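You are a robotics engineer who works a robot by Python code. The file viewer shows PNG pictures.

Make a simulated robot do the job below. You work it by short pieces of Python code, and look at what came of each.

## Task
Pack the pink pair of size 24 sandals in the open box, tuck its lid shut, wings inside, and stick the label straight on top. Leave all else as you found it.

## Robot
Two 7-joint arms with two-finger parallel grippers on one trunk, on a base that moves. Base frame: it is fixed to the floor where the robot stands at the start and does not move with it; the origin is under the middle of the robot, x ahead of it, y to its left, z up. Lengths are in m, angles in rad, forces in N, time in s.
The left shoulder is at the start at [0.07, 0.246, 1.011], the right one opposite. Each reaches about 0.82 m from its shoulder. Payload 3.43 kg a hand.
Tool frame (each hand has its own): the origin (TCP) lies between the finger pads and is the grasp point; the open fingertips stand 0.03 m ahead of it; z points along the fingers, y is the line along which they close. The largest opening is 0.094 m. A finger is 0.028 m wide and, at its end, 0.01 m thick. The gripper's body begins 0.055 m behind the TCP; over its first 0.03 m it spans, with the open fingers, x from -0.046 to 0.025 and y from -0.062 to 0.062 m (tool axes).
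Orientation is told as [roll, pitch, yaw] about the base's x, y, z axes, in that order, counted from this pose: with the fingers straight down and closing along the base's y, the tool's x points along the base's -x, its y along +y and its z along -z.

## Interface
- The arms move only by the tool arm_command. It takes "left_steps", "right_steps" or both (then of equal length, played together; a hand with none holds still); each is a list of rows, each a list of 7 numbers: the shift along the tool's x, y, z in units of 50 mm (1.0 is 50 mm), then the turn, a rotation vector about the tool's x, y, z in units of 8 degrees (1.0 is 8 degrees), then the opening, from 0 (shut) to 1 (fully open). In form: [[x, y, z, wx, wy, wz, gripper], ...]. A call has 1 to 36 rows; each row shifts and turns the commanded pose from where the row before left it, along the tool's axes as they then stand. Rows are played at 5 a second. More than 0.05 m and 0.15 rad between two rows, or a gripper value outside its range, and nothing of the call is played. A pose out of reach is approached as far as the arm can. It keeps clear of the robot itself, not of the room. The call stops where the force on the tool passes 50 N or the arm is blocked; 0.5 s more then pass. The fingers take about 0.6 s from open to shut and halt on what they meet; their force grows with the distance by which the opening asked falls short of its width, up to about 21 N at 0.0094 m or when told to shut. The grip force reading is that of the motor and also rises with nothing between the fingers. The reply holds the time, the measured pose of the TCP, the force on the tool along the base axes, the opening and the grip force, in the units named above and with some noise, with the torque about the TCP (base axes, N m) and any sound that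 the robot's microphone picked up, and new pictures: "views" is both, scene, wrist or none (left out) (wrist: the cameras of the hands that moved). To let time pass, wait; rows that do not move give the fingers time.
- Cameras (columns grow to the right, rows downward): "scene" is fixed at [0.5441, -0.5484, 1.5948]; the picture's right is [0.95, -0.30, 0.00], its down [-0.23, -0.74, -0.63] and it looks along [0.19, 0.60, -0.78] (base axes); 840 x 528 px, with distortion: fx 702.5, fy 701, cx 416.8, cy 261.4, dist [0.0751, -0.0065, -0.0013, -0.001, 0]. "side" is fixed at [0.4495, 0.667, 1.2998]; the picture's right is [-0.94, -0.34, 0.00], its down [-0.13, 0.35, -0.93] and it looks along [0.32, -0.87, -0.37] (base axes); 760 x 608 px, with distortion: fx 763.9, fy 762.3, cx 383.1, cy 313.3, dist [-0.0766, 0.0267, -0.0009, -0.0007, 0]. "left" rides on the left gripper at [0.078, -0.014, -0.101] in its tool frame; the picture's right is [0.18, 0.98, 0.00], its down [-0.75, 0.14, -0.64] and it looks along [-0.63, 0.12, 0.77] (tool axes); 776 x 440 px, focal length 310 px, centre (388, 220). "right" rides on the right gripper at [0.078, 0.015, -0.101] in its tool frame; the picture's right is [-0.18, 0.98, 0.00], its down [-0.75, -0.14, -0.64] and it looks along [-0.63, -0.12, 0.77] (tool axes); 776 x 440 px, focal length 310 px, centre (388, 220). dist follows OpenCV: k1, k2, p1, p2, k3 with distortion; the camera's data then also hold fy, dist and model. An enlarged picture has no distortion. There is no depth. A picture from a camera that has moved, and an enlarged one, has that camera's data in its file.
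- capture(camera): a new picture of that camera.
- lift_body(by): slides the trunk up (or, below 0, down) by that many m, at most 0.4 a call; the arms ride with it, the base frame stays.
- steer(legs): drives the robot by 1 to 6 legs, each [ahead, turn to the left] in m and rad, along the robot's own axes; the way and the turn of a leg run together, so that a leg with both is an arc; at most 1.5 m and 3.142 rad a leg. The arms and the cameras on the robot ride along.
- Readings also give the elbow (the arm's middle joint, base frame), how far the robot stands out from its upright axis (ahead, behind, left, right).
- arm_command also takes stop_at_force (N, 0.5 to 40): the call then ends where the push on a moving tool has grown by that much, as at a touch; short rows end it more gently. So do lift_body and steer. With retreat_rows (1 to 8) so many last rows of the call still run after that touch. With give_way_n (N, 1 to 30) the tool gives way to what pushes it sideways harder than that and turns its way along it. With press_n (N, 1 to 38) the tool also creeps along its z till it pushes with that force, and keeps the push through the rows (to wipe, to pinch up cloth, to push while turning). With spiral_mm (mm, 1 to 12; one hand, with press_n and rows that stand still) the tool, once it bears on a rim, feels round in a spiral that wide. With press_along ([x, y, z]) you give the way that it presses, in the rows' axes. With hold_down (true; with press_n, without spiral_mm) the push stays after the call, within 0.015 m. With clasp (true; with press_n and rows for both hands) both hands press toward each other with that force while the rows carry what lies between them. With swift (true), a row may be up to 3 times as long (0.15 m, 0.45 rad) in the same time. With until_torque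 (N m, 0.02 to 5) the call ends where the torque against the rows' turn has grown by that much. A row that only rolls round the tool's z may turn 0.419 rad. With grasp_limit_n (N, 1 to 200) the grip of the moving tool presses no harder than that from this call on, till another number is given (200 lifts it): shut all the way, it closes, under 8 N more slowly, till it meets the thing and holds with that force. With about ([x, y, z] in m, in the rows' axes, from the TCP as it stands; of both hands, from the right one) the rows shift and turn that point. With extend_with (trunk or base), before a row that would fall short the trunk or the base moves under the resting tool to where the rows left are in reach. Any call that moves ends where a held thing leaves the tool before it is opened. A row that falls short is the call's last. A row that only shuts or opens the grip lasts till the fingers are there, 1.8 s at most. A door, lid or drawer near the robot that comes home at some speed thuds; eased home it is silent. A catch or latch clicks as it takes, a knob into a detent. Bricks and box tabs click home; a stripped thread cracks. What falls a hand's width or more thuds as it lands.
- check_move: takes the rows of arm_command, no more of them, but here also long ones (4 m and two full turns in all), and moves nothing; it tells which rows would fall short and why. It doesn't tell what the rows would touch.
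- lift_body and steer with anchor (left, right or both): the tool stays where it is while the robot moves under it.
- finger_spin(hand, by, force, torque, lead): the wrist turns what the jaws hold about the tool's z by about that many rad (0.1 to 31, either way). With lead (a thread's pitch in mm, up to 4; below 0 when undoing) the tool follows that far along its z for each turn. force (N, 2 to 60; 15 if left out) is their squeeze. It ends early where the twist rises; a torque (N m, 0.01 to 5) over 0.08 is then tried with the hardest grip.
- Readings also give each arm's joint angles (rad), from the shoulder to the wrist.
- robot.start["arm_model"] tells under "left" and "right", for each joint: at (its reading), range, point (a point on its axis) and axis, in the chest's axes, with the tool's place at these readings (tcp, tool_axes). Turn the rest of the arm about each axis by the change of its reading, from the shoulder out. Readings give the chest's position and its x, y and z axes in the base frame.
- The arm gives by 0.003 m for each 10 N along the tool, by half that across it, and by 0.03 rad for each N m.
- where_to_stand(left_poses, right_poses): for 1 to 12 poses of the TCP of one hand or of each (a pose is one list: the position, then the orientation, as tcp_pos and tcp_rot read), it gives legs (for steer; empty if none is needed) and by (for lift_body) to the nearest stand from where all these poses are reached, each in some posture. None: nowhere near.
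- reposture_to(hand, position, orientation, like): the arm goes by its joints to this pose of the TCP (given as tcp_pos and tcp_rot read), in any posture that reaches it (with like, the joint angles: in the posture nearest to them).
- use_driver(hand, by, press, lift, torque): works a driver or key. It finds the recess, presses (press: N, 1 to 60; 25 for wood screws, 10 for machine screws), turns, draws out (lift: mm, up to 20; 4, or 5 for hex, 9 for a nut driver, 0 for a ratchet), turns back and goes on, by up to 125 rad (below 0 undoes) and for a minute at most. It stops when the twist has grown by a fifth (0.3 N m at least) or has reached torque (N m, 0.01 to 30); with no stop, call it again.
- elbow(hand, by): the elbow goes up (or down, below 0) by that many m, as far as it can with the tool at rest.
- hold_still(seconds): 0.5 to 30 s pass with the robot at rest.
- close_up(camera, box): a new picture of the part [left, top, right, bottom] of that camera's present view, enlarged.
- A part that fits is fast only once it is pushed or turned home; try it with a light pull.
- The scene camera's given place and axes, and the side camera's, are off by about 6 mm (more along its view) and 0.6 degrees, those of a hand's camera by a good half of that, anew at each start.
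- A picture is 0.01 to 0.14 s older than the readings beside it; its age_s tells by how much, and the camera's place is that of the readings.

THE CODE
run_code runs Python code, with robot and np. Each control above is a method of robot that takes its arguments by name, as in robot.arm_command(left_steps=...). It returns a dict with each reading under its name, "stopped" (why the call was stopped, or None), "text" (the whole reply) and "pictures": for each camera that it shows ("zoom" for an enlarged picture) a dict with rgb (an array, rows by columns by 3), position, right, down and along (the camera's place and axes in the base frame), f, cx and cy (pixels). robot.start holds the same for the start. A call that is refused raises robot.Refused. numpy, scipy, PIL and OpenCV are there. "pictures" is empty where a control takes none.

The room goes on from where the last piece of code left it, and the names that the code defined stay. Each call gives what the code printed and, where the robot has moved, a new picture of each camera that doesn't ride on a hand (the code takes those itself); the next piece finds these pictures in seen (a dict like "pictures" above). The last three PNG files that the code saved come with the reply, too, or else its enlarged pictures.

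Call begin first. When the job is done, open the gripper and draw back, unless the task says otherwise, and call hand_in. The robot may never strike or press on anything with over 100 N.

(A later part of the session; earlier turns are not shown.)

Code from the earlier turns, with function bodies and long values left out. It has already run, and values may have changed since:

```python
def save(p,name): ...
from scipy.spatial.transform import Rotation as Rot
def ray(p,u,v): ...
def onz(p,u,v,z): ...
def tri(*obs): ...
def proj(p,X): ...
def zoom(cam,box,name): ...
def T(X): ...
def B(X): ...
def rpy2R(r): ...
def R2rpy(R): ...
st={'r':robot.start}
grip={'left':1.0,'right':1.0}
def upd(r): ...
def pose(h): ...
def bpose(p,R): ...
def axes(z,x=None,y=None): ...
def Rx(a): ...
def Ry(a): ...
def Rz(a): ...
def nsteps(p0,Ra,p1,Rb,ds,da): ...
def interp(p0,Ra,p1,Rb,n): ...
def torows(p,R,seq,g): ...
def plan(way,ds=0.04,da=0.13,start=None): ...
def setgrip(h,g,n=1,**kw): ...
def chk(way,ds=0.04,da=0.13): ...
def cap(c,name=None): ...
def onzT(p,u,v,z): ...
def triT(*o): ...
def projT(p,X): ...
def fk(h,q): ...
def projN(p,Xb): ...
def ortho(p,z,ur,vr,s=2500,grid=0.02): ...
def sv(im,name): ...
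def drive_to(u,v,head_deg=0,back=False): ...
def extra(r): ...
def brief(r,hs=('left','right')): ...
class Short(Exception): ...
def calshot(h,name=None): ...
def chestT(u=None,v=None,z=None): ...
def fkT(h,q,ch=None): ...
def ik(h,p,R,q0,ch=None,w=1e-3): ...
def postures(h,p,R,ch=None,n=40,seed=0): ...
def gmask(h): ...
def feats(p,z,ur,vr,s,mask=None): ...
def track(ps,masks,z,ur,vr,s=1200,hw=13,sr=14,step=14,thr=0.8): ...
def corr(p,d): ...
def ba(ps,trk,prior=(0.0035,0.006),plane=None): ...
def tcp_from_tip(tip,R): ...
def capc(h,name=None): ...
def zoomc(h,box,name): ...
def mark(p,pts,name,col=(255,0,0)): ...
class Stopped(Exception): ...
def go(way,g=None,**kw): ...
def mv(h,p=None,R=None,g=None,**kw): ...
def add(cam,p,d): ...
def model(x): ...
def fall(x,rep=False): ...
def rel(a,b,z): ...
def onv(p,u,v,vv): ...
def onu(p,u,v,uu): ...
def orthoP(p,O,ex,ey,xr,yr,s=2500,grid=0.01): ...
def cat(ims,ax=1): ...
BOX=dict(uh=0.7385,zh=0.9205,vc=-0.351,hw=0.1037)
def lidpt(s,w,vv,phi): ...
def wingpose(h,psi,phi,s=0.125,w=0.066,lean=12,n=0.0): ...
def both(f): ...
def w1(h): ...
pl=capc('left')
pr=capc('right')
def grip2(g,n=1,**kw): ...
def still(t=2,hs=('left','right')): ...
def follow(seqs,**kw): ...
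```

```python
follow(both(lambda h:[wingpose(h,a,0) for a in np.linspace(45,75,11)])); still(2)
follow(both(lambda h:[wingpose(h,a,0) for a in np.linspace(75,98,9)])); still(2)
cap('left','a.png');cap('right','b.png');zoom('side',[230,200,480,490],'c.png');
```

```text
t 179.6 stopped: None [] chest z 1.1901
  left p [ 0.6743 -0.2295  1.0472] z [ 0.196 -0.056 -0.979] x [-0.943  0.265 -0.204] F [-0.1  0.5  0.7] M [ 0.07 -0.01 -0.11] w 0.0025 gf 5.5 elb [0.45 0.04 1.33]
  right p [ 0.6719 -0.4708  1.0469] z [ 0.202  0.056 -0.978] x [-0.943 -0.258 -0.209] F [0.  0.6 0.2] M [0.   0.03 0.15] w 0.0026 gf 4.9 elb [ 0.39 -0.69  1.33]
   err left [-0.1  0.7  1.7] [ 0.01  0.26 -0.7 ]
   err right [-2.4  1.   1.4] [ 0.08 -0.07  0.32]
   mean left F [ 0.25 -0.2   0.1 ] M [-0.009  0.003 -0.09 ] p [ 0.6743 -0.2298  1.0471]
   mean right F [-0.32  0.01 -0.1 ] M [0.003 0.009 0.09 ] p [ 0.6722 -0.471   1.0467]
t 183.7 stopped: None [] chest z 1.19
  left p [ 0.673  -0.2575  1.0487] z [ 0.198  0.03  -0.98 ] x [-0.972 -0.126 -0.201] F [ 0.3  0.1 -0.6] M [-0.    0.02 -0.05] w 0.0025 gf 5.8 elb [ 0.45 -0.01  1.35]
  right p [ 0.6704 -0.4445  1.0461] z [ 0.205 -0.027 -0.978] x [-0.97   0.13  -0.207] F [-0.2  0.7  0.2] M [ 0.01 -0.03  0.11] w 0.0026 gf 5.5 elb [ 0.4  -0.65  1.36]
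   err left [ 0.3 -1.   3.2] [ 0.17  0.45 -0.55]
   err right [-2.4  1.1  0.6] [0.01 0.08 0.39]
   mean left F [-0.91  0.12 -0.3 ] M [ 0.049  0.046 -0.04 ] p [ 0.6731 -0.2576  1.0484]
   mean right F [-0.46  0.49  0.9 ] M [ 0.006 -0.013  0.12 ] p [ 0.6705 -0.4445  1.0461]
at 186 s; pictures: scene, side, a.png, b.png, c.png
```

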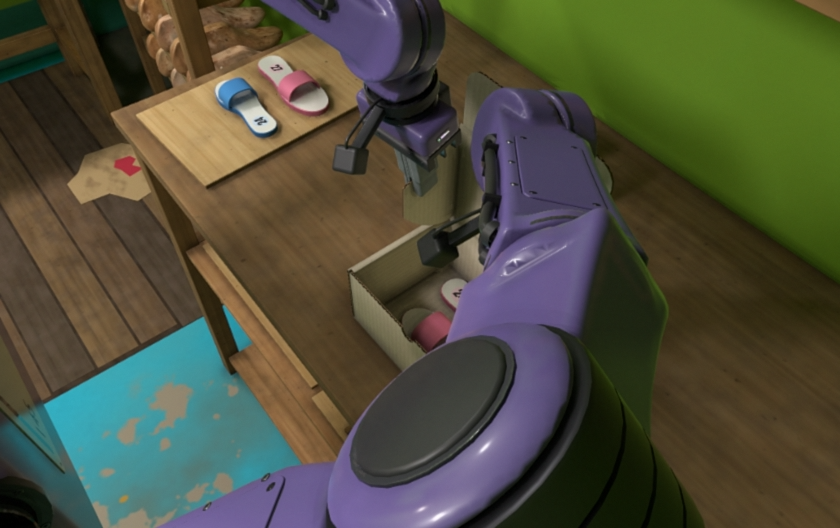

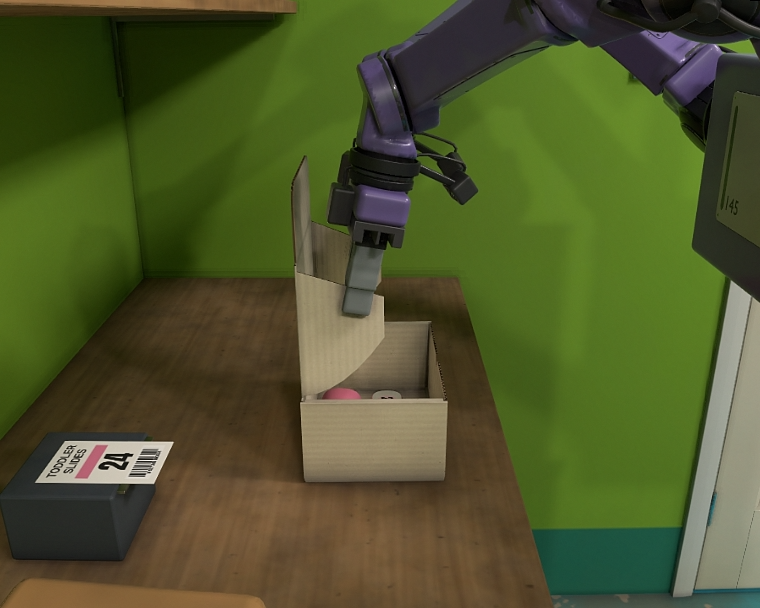

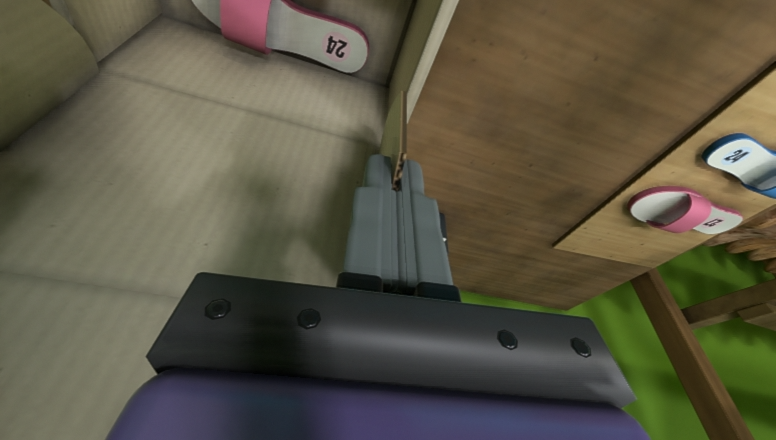

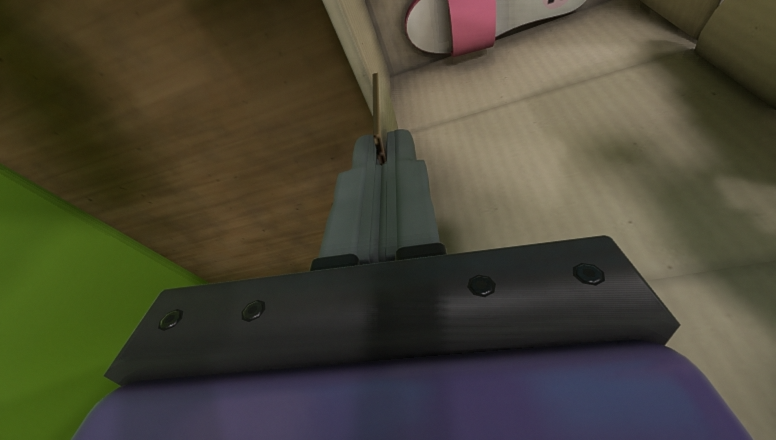

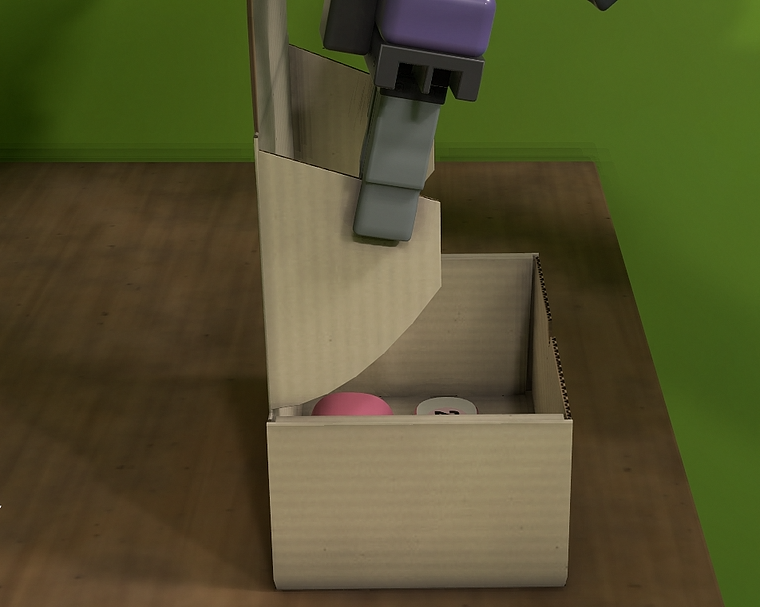

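```python
def shift(d,**kw):
    rows={}
    for h in d:
        p,R=pose(h); n=max(1,int(np.ceil(np.linalg.norm(d[h])/0.004)))
        rows[h]=(R.T@np.array(d[h],float)/0.05)
    n=max(max(1,int(np.ceil(np.linalg.norm(v)/0.004))) for v in d.values())
    r=upd(robot.arm_command(**{h+'_steps':[[*map(float,rows[h]/n),0,0,0,float(grip[h])]]*n for h in d},**kw)); brief(r,list(d)); return r
shift({'left':[0,0,-0.0025],'right':[0.002,0,-0.0005]}); still(1)
grip2(0.25,3); still(1)
a=cap('left');b=cap('right')
grip2(0.55,3); still(1)
c=cap('left');d=cap('right')
sv(cat([cat([a['rgb'][:300,200:600],b['rgb'][:300,180:580]]),cat([c['rgb'][:300,200:600],d['rgb'][:300,180:580]])],0),'a.png')
```

```text
t 186.4 stopped: None [] chest z 1.1899
  left p [ 0.6733 -0.2565  1.0468] z [ 0.201  0.028 -0.979] x [-0.971 -0.126 -0.203] F [ 0.  -1.4  3.9] M [ 0.02 -0.02 -0.1 ] w 0.0025 gf 5.1 elb [ 0.45 -0.01  1.35]
  right p [ 0.6705 -0.4451  1.0468] z [ 0.207 -0.028 -0.978] x [-0.969  0.13  -0.208] F [-0.6  1.7  0.4] M [-0.04 -0.09  0.13] w 0.0025 gf 5.2 elb [ 0.4  -0.64  1.36]
   mean left F [ 0.75 -0.27  2.8 ] M [ 0.019 -0.092 -0.15 ] p [ 0.6732 -0.2564  1.0468]
   mean right F [-1.64  2.52  0.2 ] M [-0.003 -0.095  0.14 ] p [ 0.6707 -0.4452  1.0467]
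t 188.4 stopped: None [] chest z 1.1899
  left p [ 0.6725 -0.2573  1.0454] z [ 0.201  0.028 -0.979] x [-0.971 -0.126 -0.203] F [0.5 0.  1.1] M [ 0.05 -0.01  0.  ] w 0.0241 gf 0.1 elb [ 0.45 -0.01  1.35]
  right p [ 0.6719 -0.4451  1.048 ] z [ 0.207 -0.028 -0.978] x [-0.968  0.138 -0.208] F [-0.5 -1.1 -0.3] M [-0.04  0.03  0.02] w 0.024 gf 0.7 elb [ 0.4  -0.65  1.36]
   mean left F [ 0.82 -0.09 -0.4 ] M [ 0.022  0.003 -0.01 ] p [ 0.6725 -0.2573  1.0454]
   mean right F [ 0.38 -0.99 -0.3 ] M [-0.016 -0.015 -0.01 ] p [ 0.6719 -0.445   1.0479]
t 190.4 stopped: None [] chest z 1.1899
  left p [ 0.6727 -0.2574  1.0453] z [ 0.201  0.028 -0.979] x [-0.971 -0.126 -0.203] F [-0.  -0.6 -0.4] M [-0.02  0.01 -0.03] w 0.0522 gf 0.1 elb [ 0.45 -0.01  1.35]
  right p [ 0.672  -0.4452  1.0478] z [ 0.207 -0.028 -0.978] x [-0.968  0.136 -0.208] F [-0.8 -0.5  0.6] M [0.03 0.01 0.01] w 0.052 gf 0.1 elb [ 0.4  -0.65  1.36]
   mean left F [-0.1   0.89 -0.5 ] M [0.035 0.008 0.02 ] p [ 0.6727 -0.2574  1.0453]
   mean right F [ 0.48  0.14 -0.1 ] M [ 0.006 -0.013  0.02 ] p [ 0.672  -0.4452  1.0478]
at 191 s; pictures: scene, side, a.png
```

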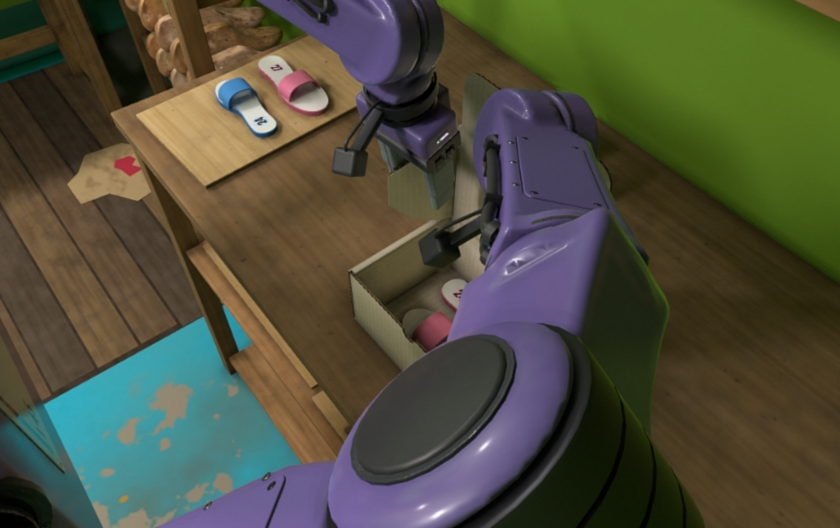

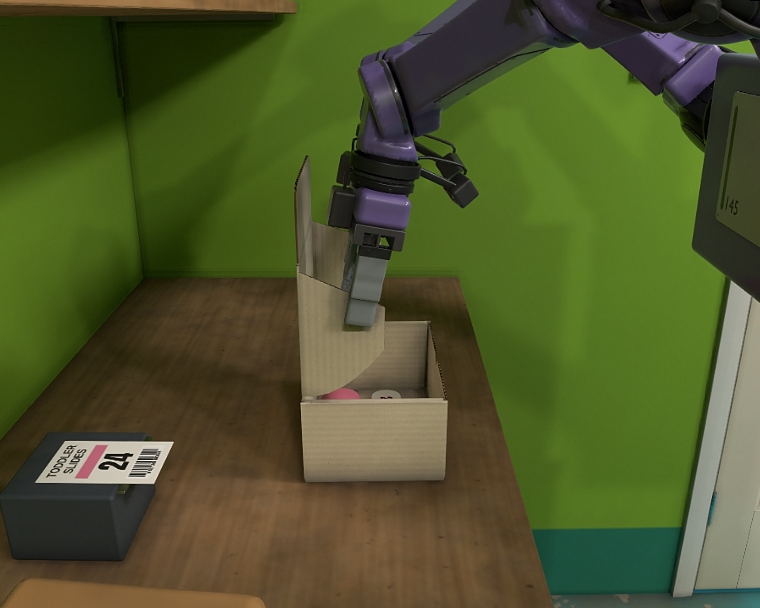

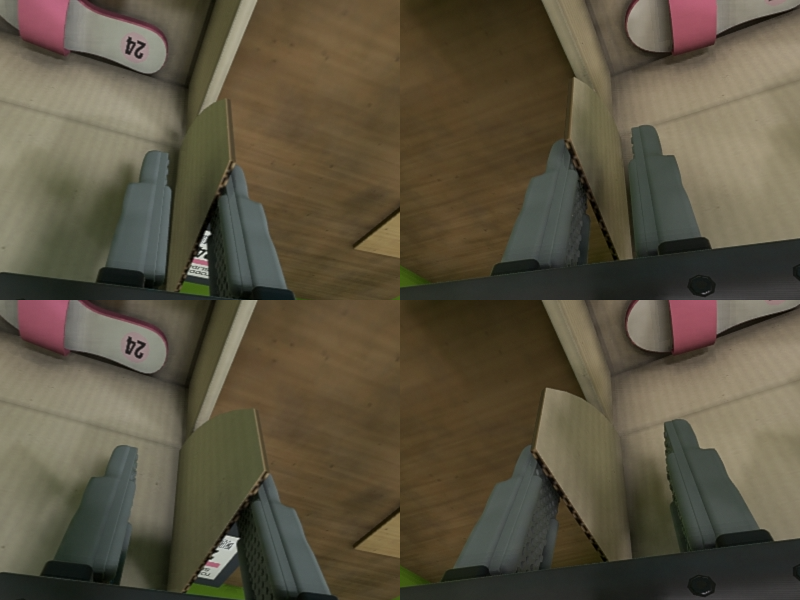

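```python
grip2(1.0,3); still(2)
c=capc('left','a.png');d=capc('right','b.png')
```

```text
t 192.6 stopped: None [] chest z 1.1899
  left p [ 0.6725 -0.2569  1.0444] z [ 0.202  0.028 -0.979] x [-0.97  -0.135 -0.204] F [0.2 0.3 0.2] M [-0.02  0.02 -0.01] w 0.0939 gf 0.1 elb [ 0.45 -0.01  1.35]
  right p [ 0.6715 -0.4446  1.0475] z [ 0.205 -0.028 -0.978] x [-0.969  0.136 -0.207] F [-0.2  0.8 -0.4] M [0.03 0.01 0.02] w 0.0934 gf 0.0 elb [ 0.4  -0.65  1.36]
   mean left F [-0.66  0.24  0.2 ] M [0.026 0.012 0.   ] p [ 0.6723 -0.257   1.0444]
   mean right F [ 0.53 -0.3   0.7 ] M [-0.035 -0.008  0.01 ] p [ 0.6716 -0.4447  1.0475]
at 195 s; pictures: scene, side, a.png, b.png
```

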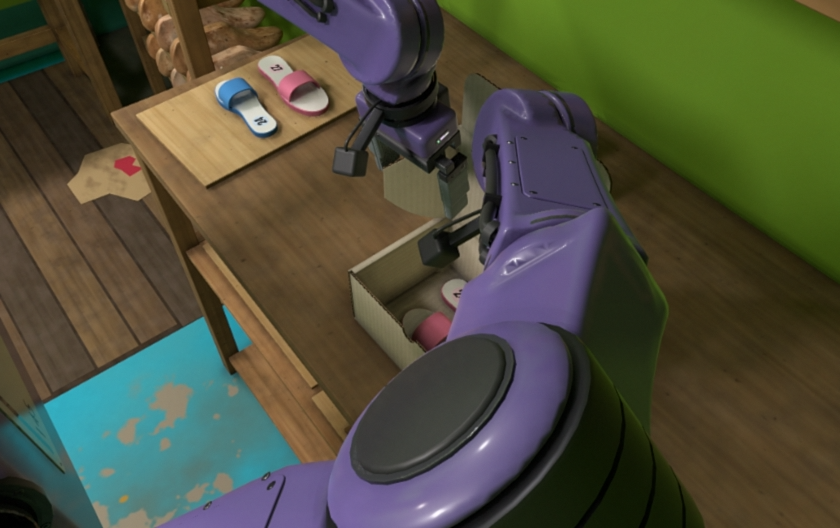

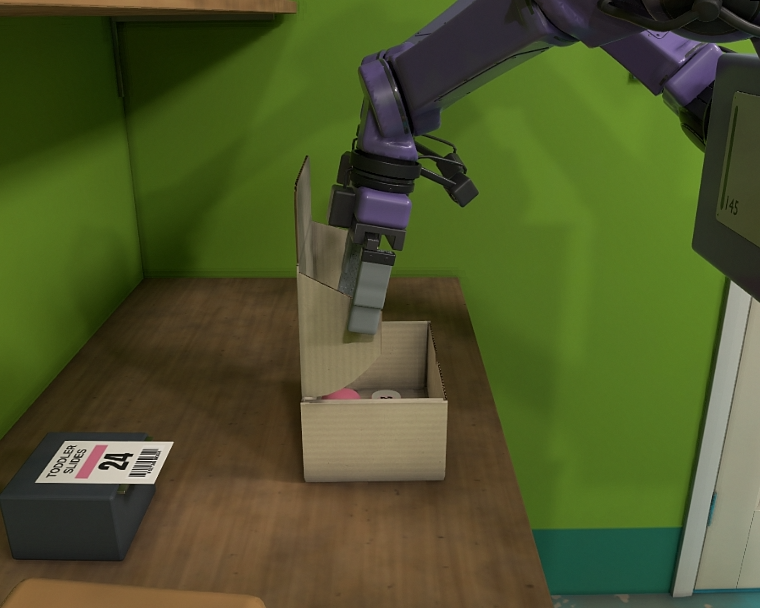

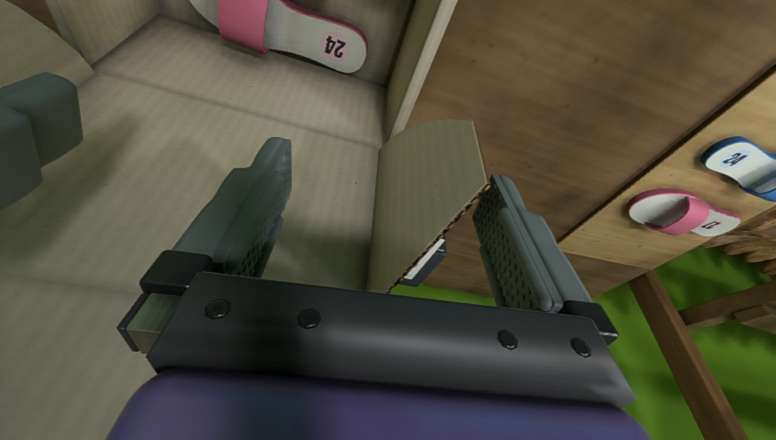

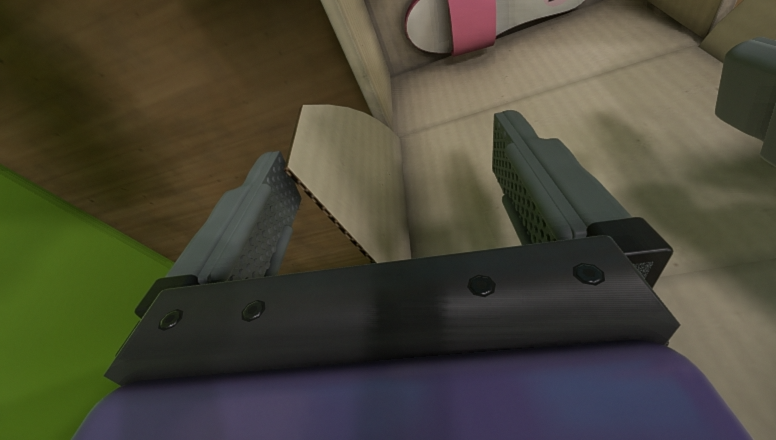

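```python
r=upd(robot.arm_command(**{h+'_steps':[[0,0,0,0,0,0,float(g)] for g in np.linspace(0.92,0.1,12)] for h in ('left','right')}))
grip2(0.0,1,grasp_limit_n=6); grip2(0.0,3); still(1)
zs=zoomc('side',[270,240,470,490],'a.png')
zl=zoomc('left',[280,0,520,200],'b.png');zr=zoomc('right',[260,0,500,200],'c.png')
```

```text
t 202.9 stopped: None [] chest z 1.1902
  left p [ 0.6718 -0.2566  1.044 ] z [ 0.2    0.029 -0.979] x [-0.971 -0.127 -0.203] F [0.3 1.1 1.7] M [ 0.01 -0.05 -0.02] w 0.0055 gf 5.9 elb [ 0.45 -0.01  1.34]
  right p [ 0.672  -0.4448  1.0478] z [ 0.206 -0.03  -0.978] x [-0.969  0.133 -0.208] F [ 0.1 -0.  -0.1] M [0.   0.01 0.01] w 0.0027 gf 5.6 elb [ 0.4  -0.65  1.36]
t 203.6 stopped: None [] chest z 1.1902
  left p [ 0.6717 -0.2569  1.0448] z [ 0.202  0.03  -0.979] x [-0.97  -0.128 -0.205] F [-0.3  0.   1.6] M [-0.01 -0.04 -0.03] w 0.0048 gf 4.5 elb [ 0.45 -0.01  1.34]
  right p [ 0.672  -0.4449  1.0478] z [ 0.206 -0.03  -0.978] x [-0.969  0.133 -0.208] F [ 0.6 -0.  -0.6] M [-0.01 -0.02  0.07] w 0.0027 gf 5.2 elb [ 0.4  -0.65  1.36]
   mean left F [-0.86 -0.32  1.2 ] M [ 0.012 -0.026 -0.02 ] p [ 0.6717 -0.2569  1.0448]
   mean right F [ 0.25 -0.2   0.  ] M [ 0.012 -0.026  0.07 ] p [ 0.6719 -0.4449  1.0478]
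at 205 s; pictures: scene, side, a.png, b.png, c.png
```

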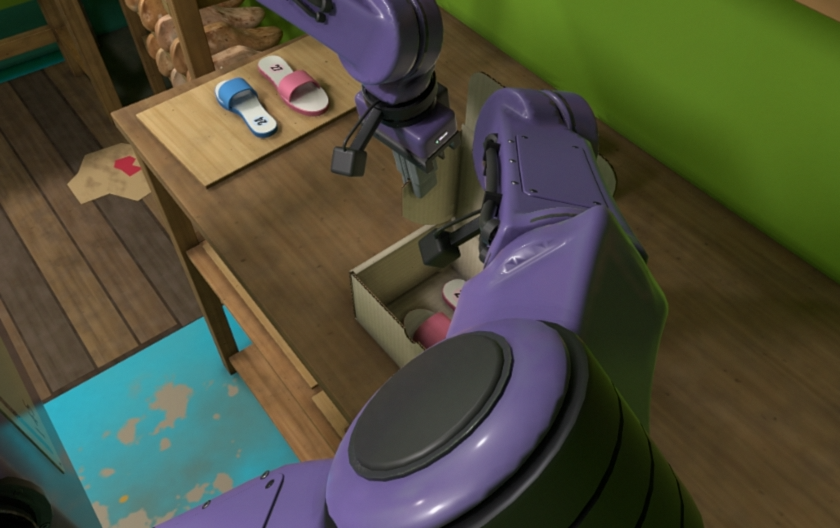

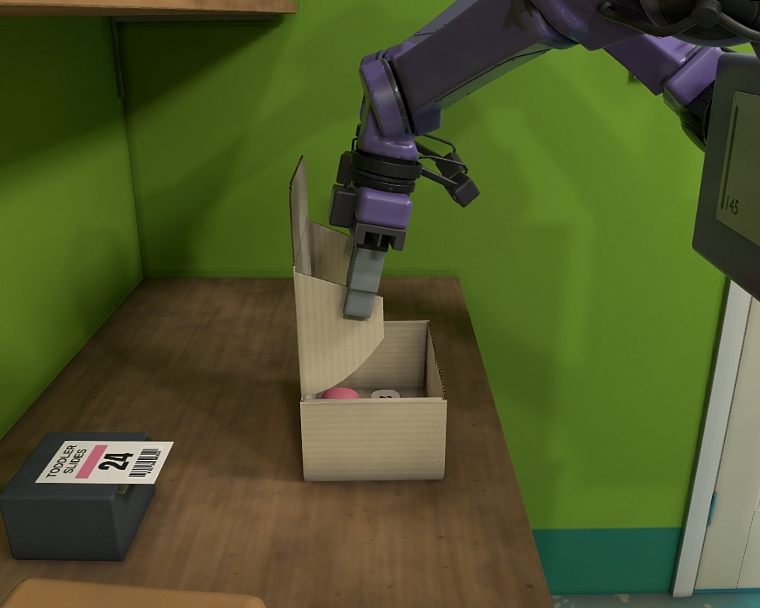

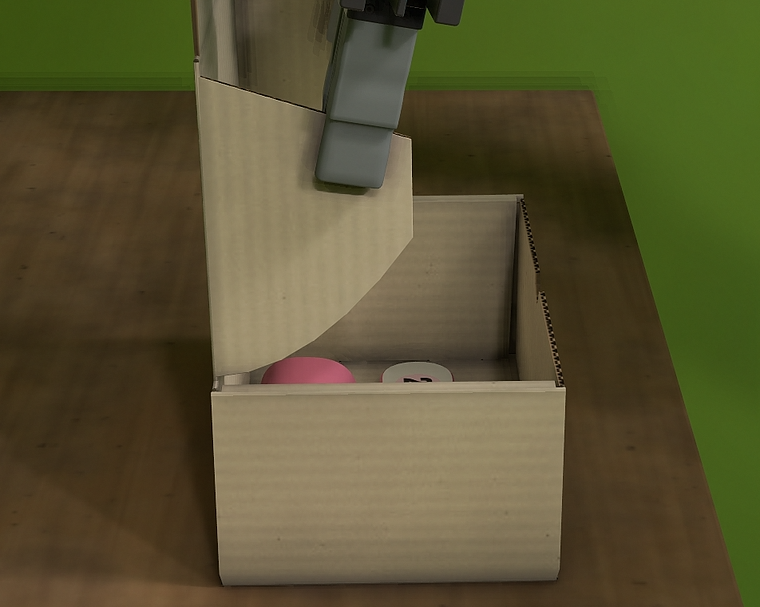

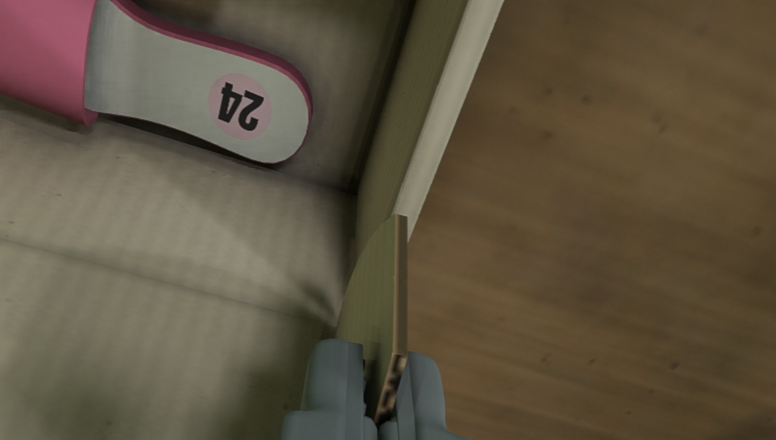

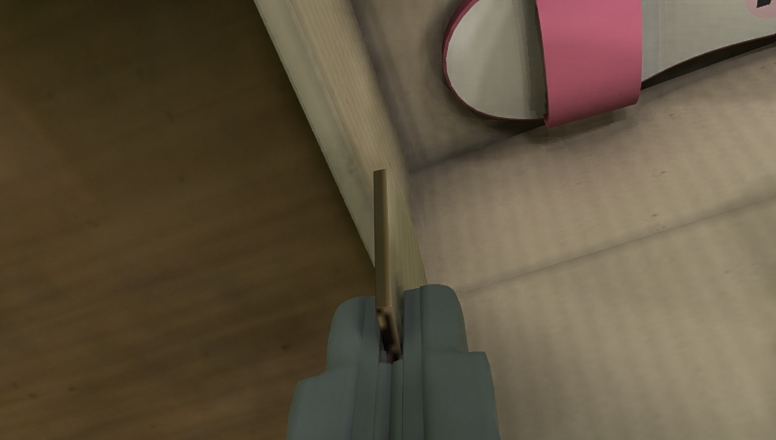

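```python
print('left wall inner',onzT(zl,400,205,0.9212),onzT(zl,470,0,0.9212),'outer',onzT(zl,503,0,0.9212),'wing low',onzT(zl,401,215,0.986),'tip',onzT(zl,400,354,1.032))
print('right wall outer',onzT(zr,254,0,0.9212),onzT(zr,372,265,0.9212),'wing low',onzT(zr,380,170,0.986),'tip',onzT(zr,382,308,1.032))
for n,a,vv in [('BL',(211,392),-0.239),('FL',(566,388),-0.239),('BLb',(220,586),-0.239),('FLb',(558,581),-0.239),('lid top',(196,61),-0.251),('wing root',(215,375),-0.25)]: print(n,onv(zs,*a,vv))
PW={h:pose(h) for h in ('left','right')}
HG=np.array([0.7372,0,0.9215])
def about(P,c,Q): return c+Q@(P[0]-c),Q@P[1]
def pitch(a,b,n): return both(lambda h:[about(PW[h],HG,Ry(-x)) for x in np.linspace(a,b,n+1)])
follow(pitch(0,15,10)); still(1)
zs=zoomc('side',[270,240,470,490],'a.png')
zl=zoomc('left',[280,0,520,200],'b.png');zr=zoomc('right',[260,0,500,200],'c.png')
```

```text
left wall inner [ 0.6813 -0.2457  0.9212] [ 0.6233 -0.2481  0.9212] outer [ 0.6206 -0.2401  0.9212] wing low [ 0.6493 -0.2571  0.986 ] tip [ 0.6499 -0.257   1.032 ]
right wall outer [ 0.6318 -0.4713  0.9212] [ 0.7158 -0.47    0.9212] wing low [ 0.6534 -0.445   0.986 ] tip [ 0.6545 -0.4455  1.032 ]
BL [ 0.7387 -0.239   0.9216]
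FL [ 0.5824 -0.239   0.9236]
BLb [ 0.7384 -0.239   0.8213]
FLb [ 0.5829 -0.239   0.824 ]
lid top [ 0.7405 -0.251   1.0704]
wing root [ 0.7379 -0.25    0.9243]
t 207.1 stopped: None [] chest z 1.1911
  left p [ 0.6426 -0.2585  1.0248] z [ 0.45   0.027 -0.893] x [-0.884 -0.131 -0.449] F [-0.4 -0.1  5.4] M [ 0.02 -0.08 -0.05] w 0.0031 gf 4.4 elb [ 0.42 -0.02  1.38]
  right p [ 0.6422 -0.4435  1.0251] z [ 0.454 -0.026 -0.891] x [-0.882  0.13  -0.453] F [-0.2 -0.3  0.1] M [-0.07 -0.07  0.02] w 0.0027 gf 5.4 elb [ 0.38 -0.65  1.39]
   err left [ 0.6 -1.6  1.1] [-0.2  -0.07  0.09]
   err right [ 0.7  1.4 -1.5] [ 0.17 -0.07  0.28]
   mean left F [-0.57 -0.11  4.4 ] M [-0.001 -0.032 -0.06 ] p [ 0.6426 -0.2586  1.0247]
   mean right F [ 0.58  0.43 -0.1 ] M [-0.082 -0.108  0.04 ] p [ 0.6422 -0.4436  1.025 ]
at 208 s; pictures: scene, side, a.png, b.png, c.png
```

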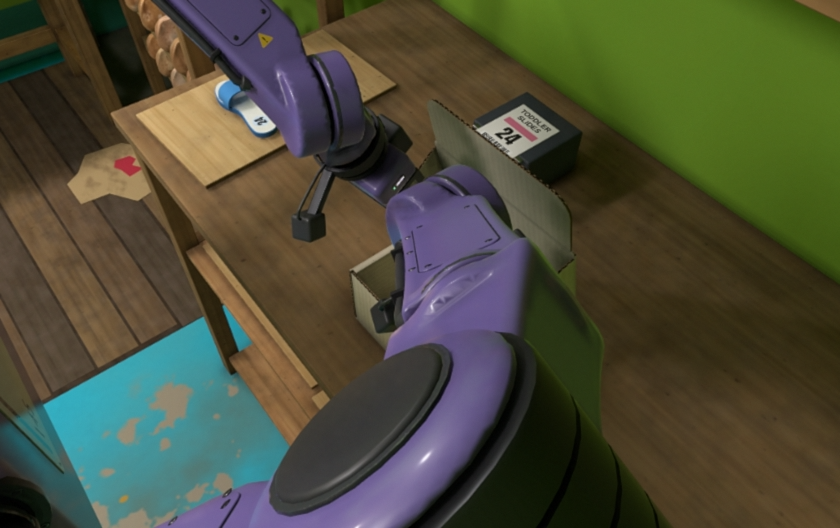

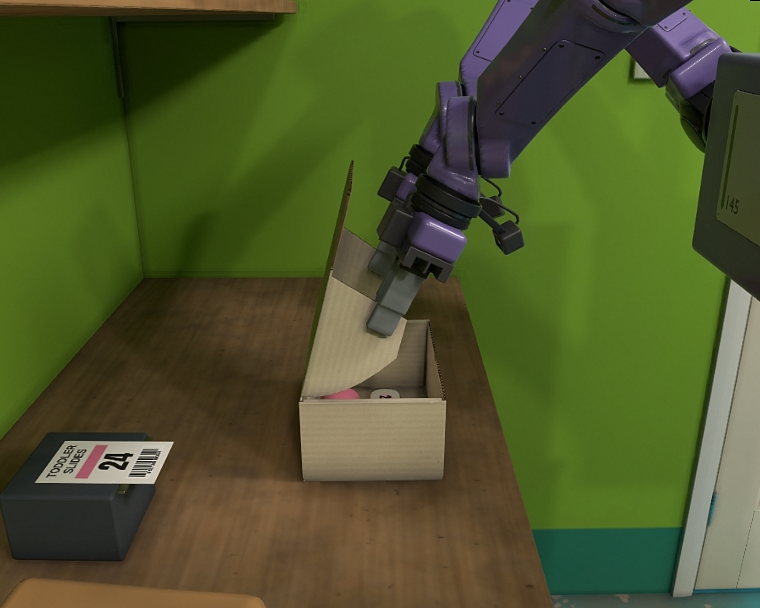

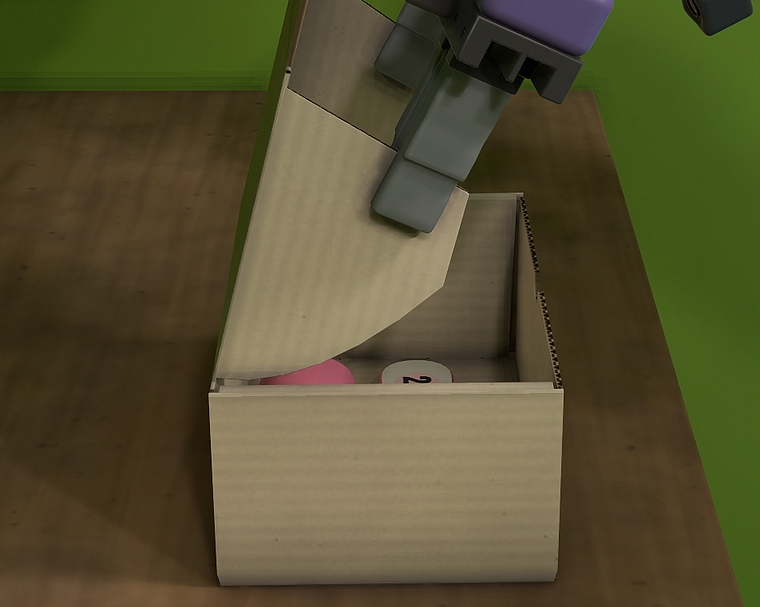

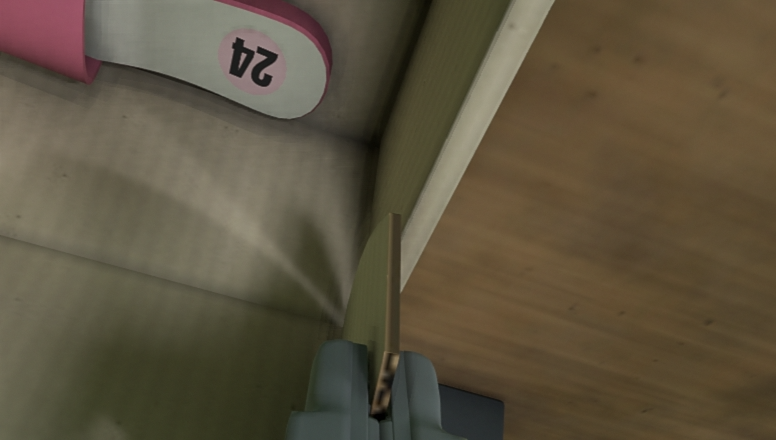

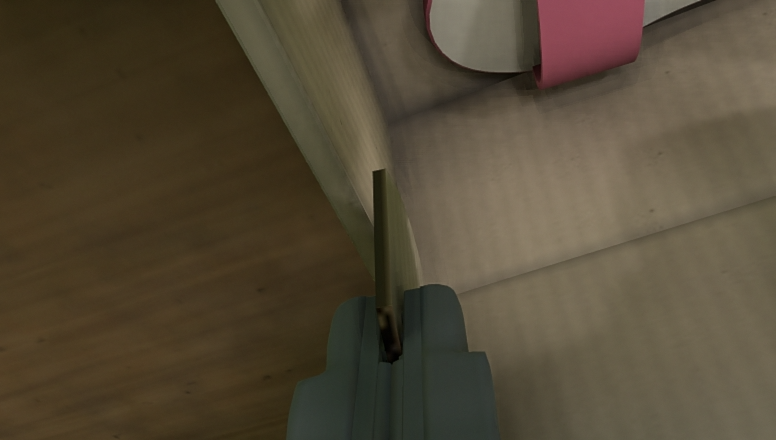

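```python
shift({'left':[0,0,0.0015]}); still(1)
follow(pitch(15,30,10)); r=still(1)
zs=zoomc('side',[270,240,470,490],'a.png')
F=[np.linalg.norm(r[h+'_force']) for h in ('left','right')]
print(r['left_joint angles'],r['right_joint angles'])
zl=zoomc('left',[280,0,520,200],'b.png');zr=zoomc('right',[260,0,500,200],'c.png')
```

```text
t 208.6 stopped: None [] chest z 1.1911
  left p [ 0.6426 -0.2587  1.0249] z [ 0.451  0.028 -0.892] x [-0.884 -0.127 -0.45 ] F [0.8 0.  2.5] M [ 0.06 -0.02 -0.06] w 0.0031 gf 4.3 elb [ 0.42 -0.02  1.38]
   mean left F [ 0.37 -0.45  2.1 ] M [ 0.046 -0.049 -0.04 ] p [ 0.6429 -0.2589  1.0251]
   mean right F [ 0.38  0.18 -0.2 ] M [-0.05   0.008 -0.02 ] p [ 0.6424 -0.4438  1.0251]
t 212.3 stopped: None [] chest z 1.1913
  left p [ 0.6183 -0.2574  0.9978] z [ 0.663  0.028 -0.748] x [-0.74  -0.125 -0.661] F [-0.3 -1.3  3.8] M [ 0.12 -0.12 -0.08] w 0.0031 gf 5.4 elb [ 0.41 -0.06  1.4 ]
  right p [ 0.6179 -0.4436  0.9991] z [ 0.669 -0.027 -0.743] x [-0.734  0.134 -0.666] F [ 1.1  1.  -0.5] M [-0.1  -0.12  0.  ] w 0.0027 gf 5.1 elb [ 0.38 -0.65  1.38]
   err left [-0.5 -0.5  2.3] [ 0.04  0.12 -0.21]
   err right [0.4 1.3 0.9] [ 0.18 -0.12  0.1 ]
   mean left F [-0.59 -0.74  4.1 ] M [ 0.135 -0.156 -0.08 ] p [ 0.6183 -0.2572  0.9977]
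   mean right F [ 0.62  0.52 -0.4 ] M [-0.104 -0.111  0.03 ] p [ 0.6174 -0.4435  0.999 ]
[2.433, -0.016, 0.71, 2.072, -1.66, -0.918, 2.538] [2.44, 0.48, 0.534, 2.299, -1.991, -0.958, 2.407]
at 213 s; pictures: scene, side, a.png, b.png, c.png
```

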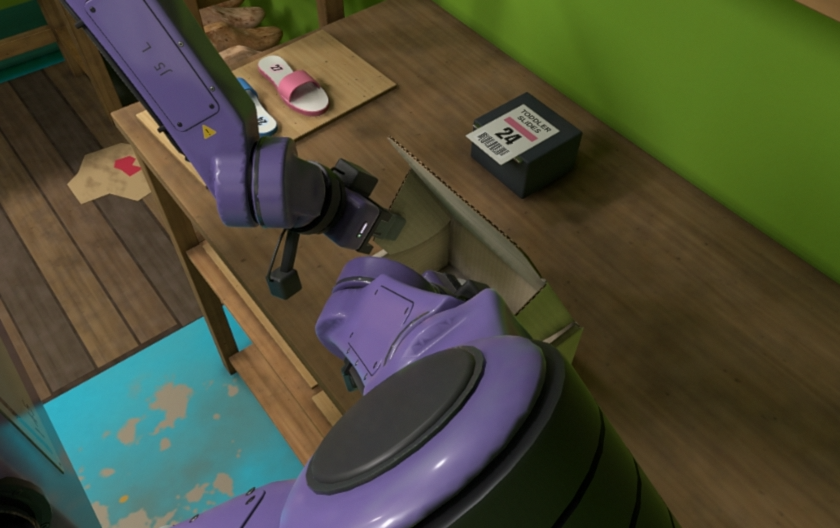

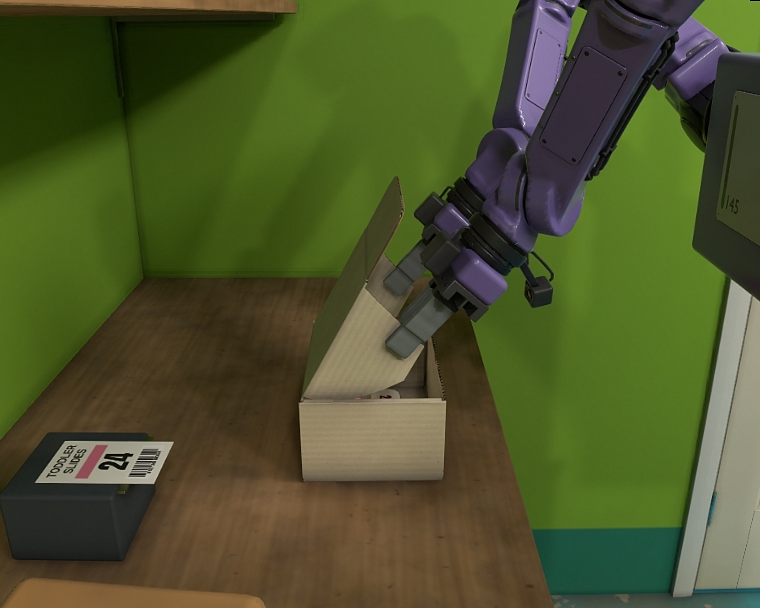

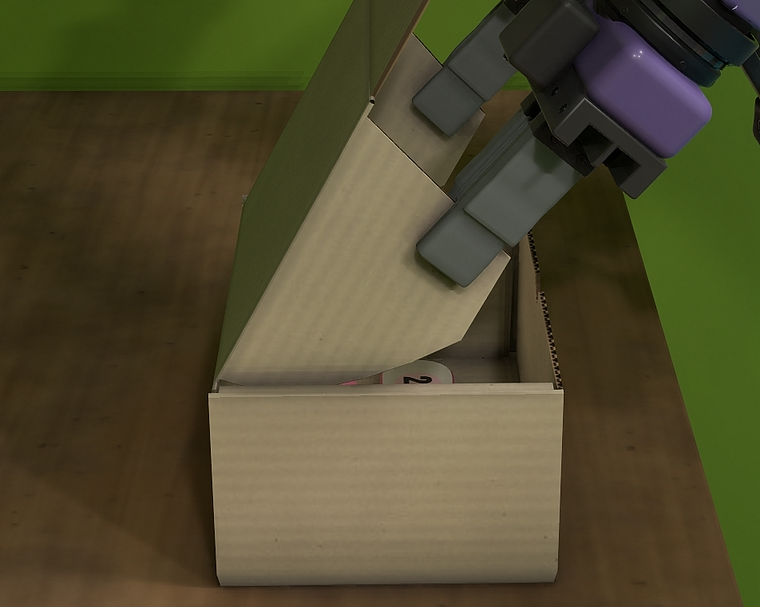

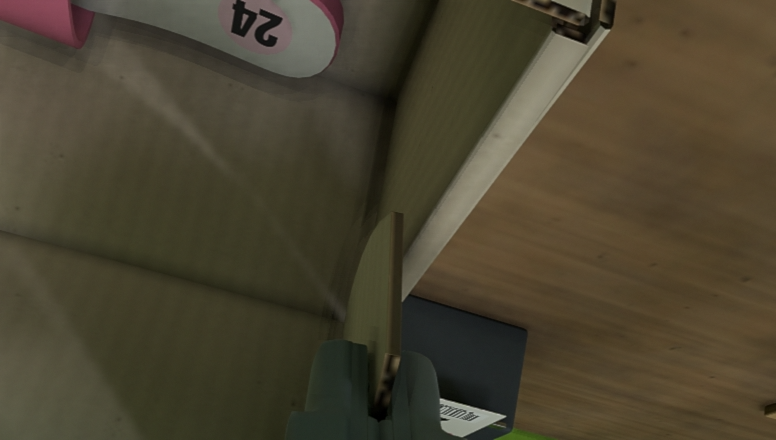

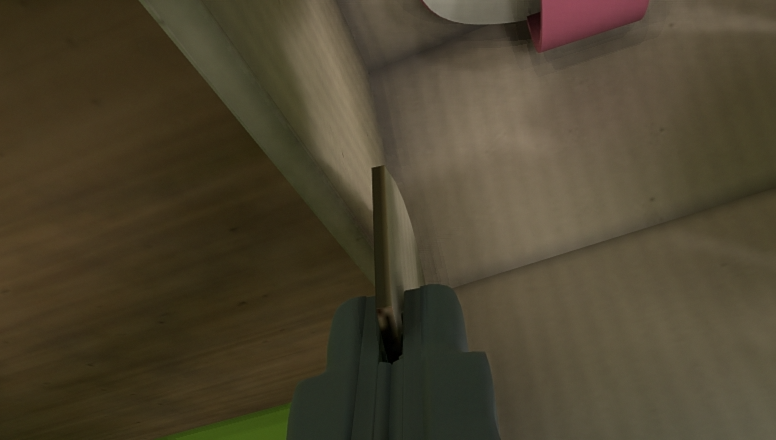

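```python
shift({'left':[0,0,0.0015],'right':[0,0,-0.001]})
follow(pitch(30,46,10)); r=still(1)
print(r['left_joint angles'],r['right_joint angles'])
zs=zoomc('side',[270,190,520,490],'a.png')
zl=capc('left','b.png');zr=capc('right','c.png')
```

```text
t 213.9 stopped: None [] chest z 1.1912
  left p [ 0.6181 -0.2578  0.9976] z [ 0.664  0.034 -0.747] x [-0.738 -0.126 -0.662] F [ 0.3 -0.7  1.7] M [ 0.13 -0.05 -0.07] w 0.003 gf 4.6 elb [ 0.41 -0.07  1.4 ]
  right p [ 0.6187 -0.4444  0.9971] z [ 0.668 -0.027 -0.744] x [-0.735  0.134 -0.665] F [0.2 0.3 1.2] M [-0.04 -0.04  0.04] w 0.0027 gf 5.6 elb [ 0.38 -0.65  1.38]
t 216.6 stopped: None [] chest z 1.1906
  left p [ 0.6027 -0.2589  0.9633] z [ 0.844  0.031 -0.536] x [-0.528 -0.13  -0.839] F [-1.1  0.3  2.6] M [ 0.06 -0.01  0.02] w 0.0025 gf 4.9 elb [ 0.47 -0.04  1.32]
  right p [ 0.6001 -0.4433  0.961 ] z [ 0.848 -0.031 -0.528] x [-0.52   0.137 -0.843] F [-0.5 -0.6  0.5] M [-0.02 -0.09  0.  ] w 0.0027 gf 5.7 elb [ 0.42 -0.67  1.3 ]
   err left [-0.3 -2.   3.2] [-0.04  0.08  0.13]
   err right [-0.9  1.6 -1.3] [ 0.15 -0.18 -0.16]
   mean left F [-0.45  0.8   1.8 ] M [ 0.044  0.005 -0.03 ] p [ 0.6027 -0.2589  0.9634]
   mean right F [ 0.72 -0.37 -0.8 ] M [ 0.02  -0.061 -0.01 ] p [ 0.6001 -0.4433  0.961 ]
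[2.084, 0.061, 0.798, 2.135, -1.955, -1.562, 3.004] [2.117, 0.565, 0.578, 2.379, -2.393, -1.48, 2.85]
at 218 s; pictures: scene, side, a.png, b.png, c.png
```

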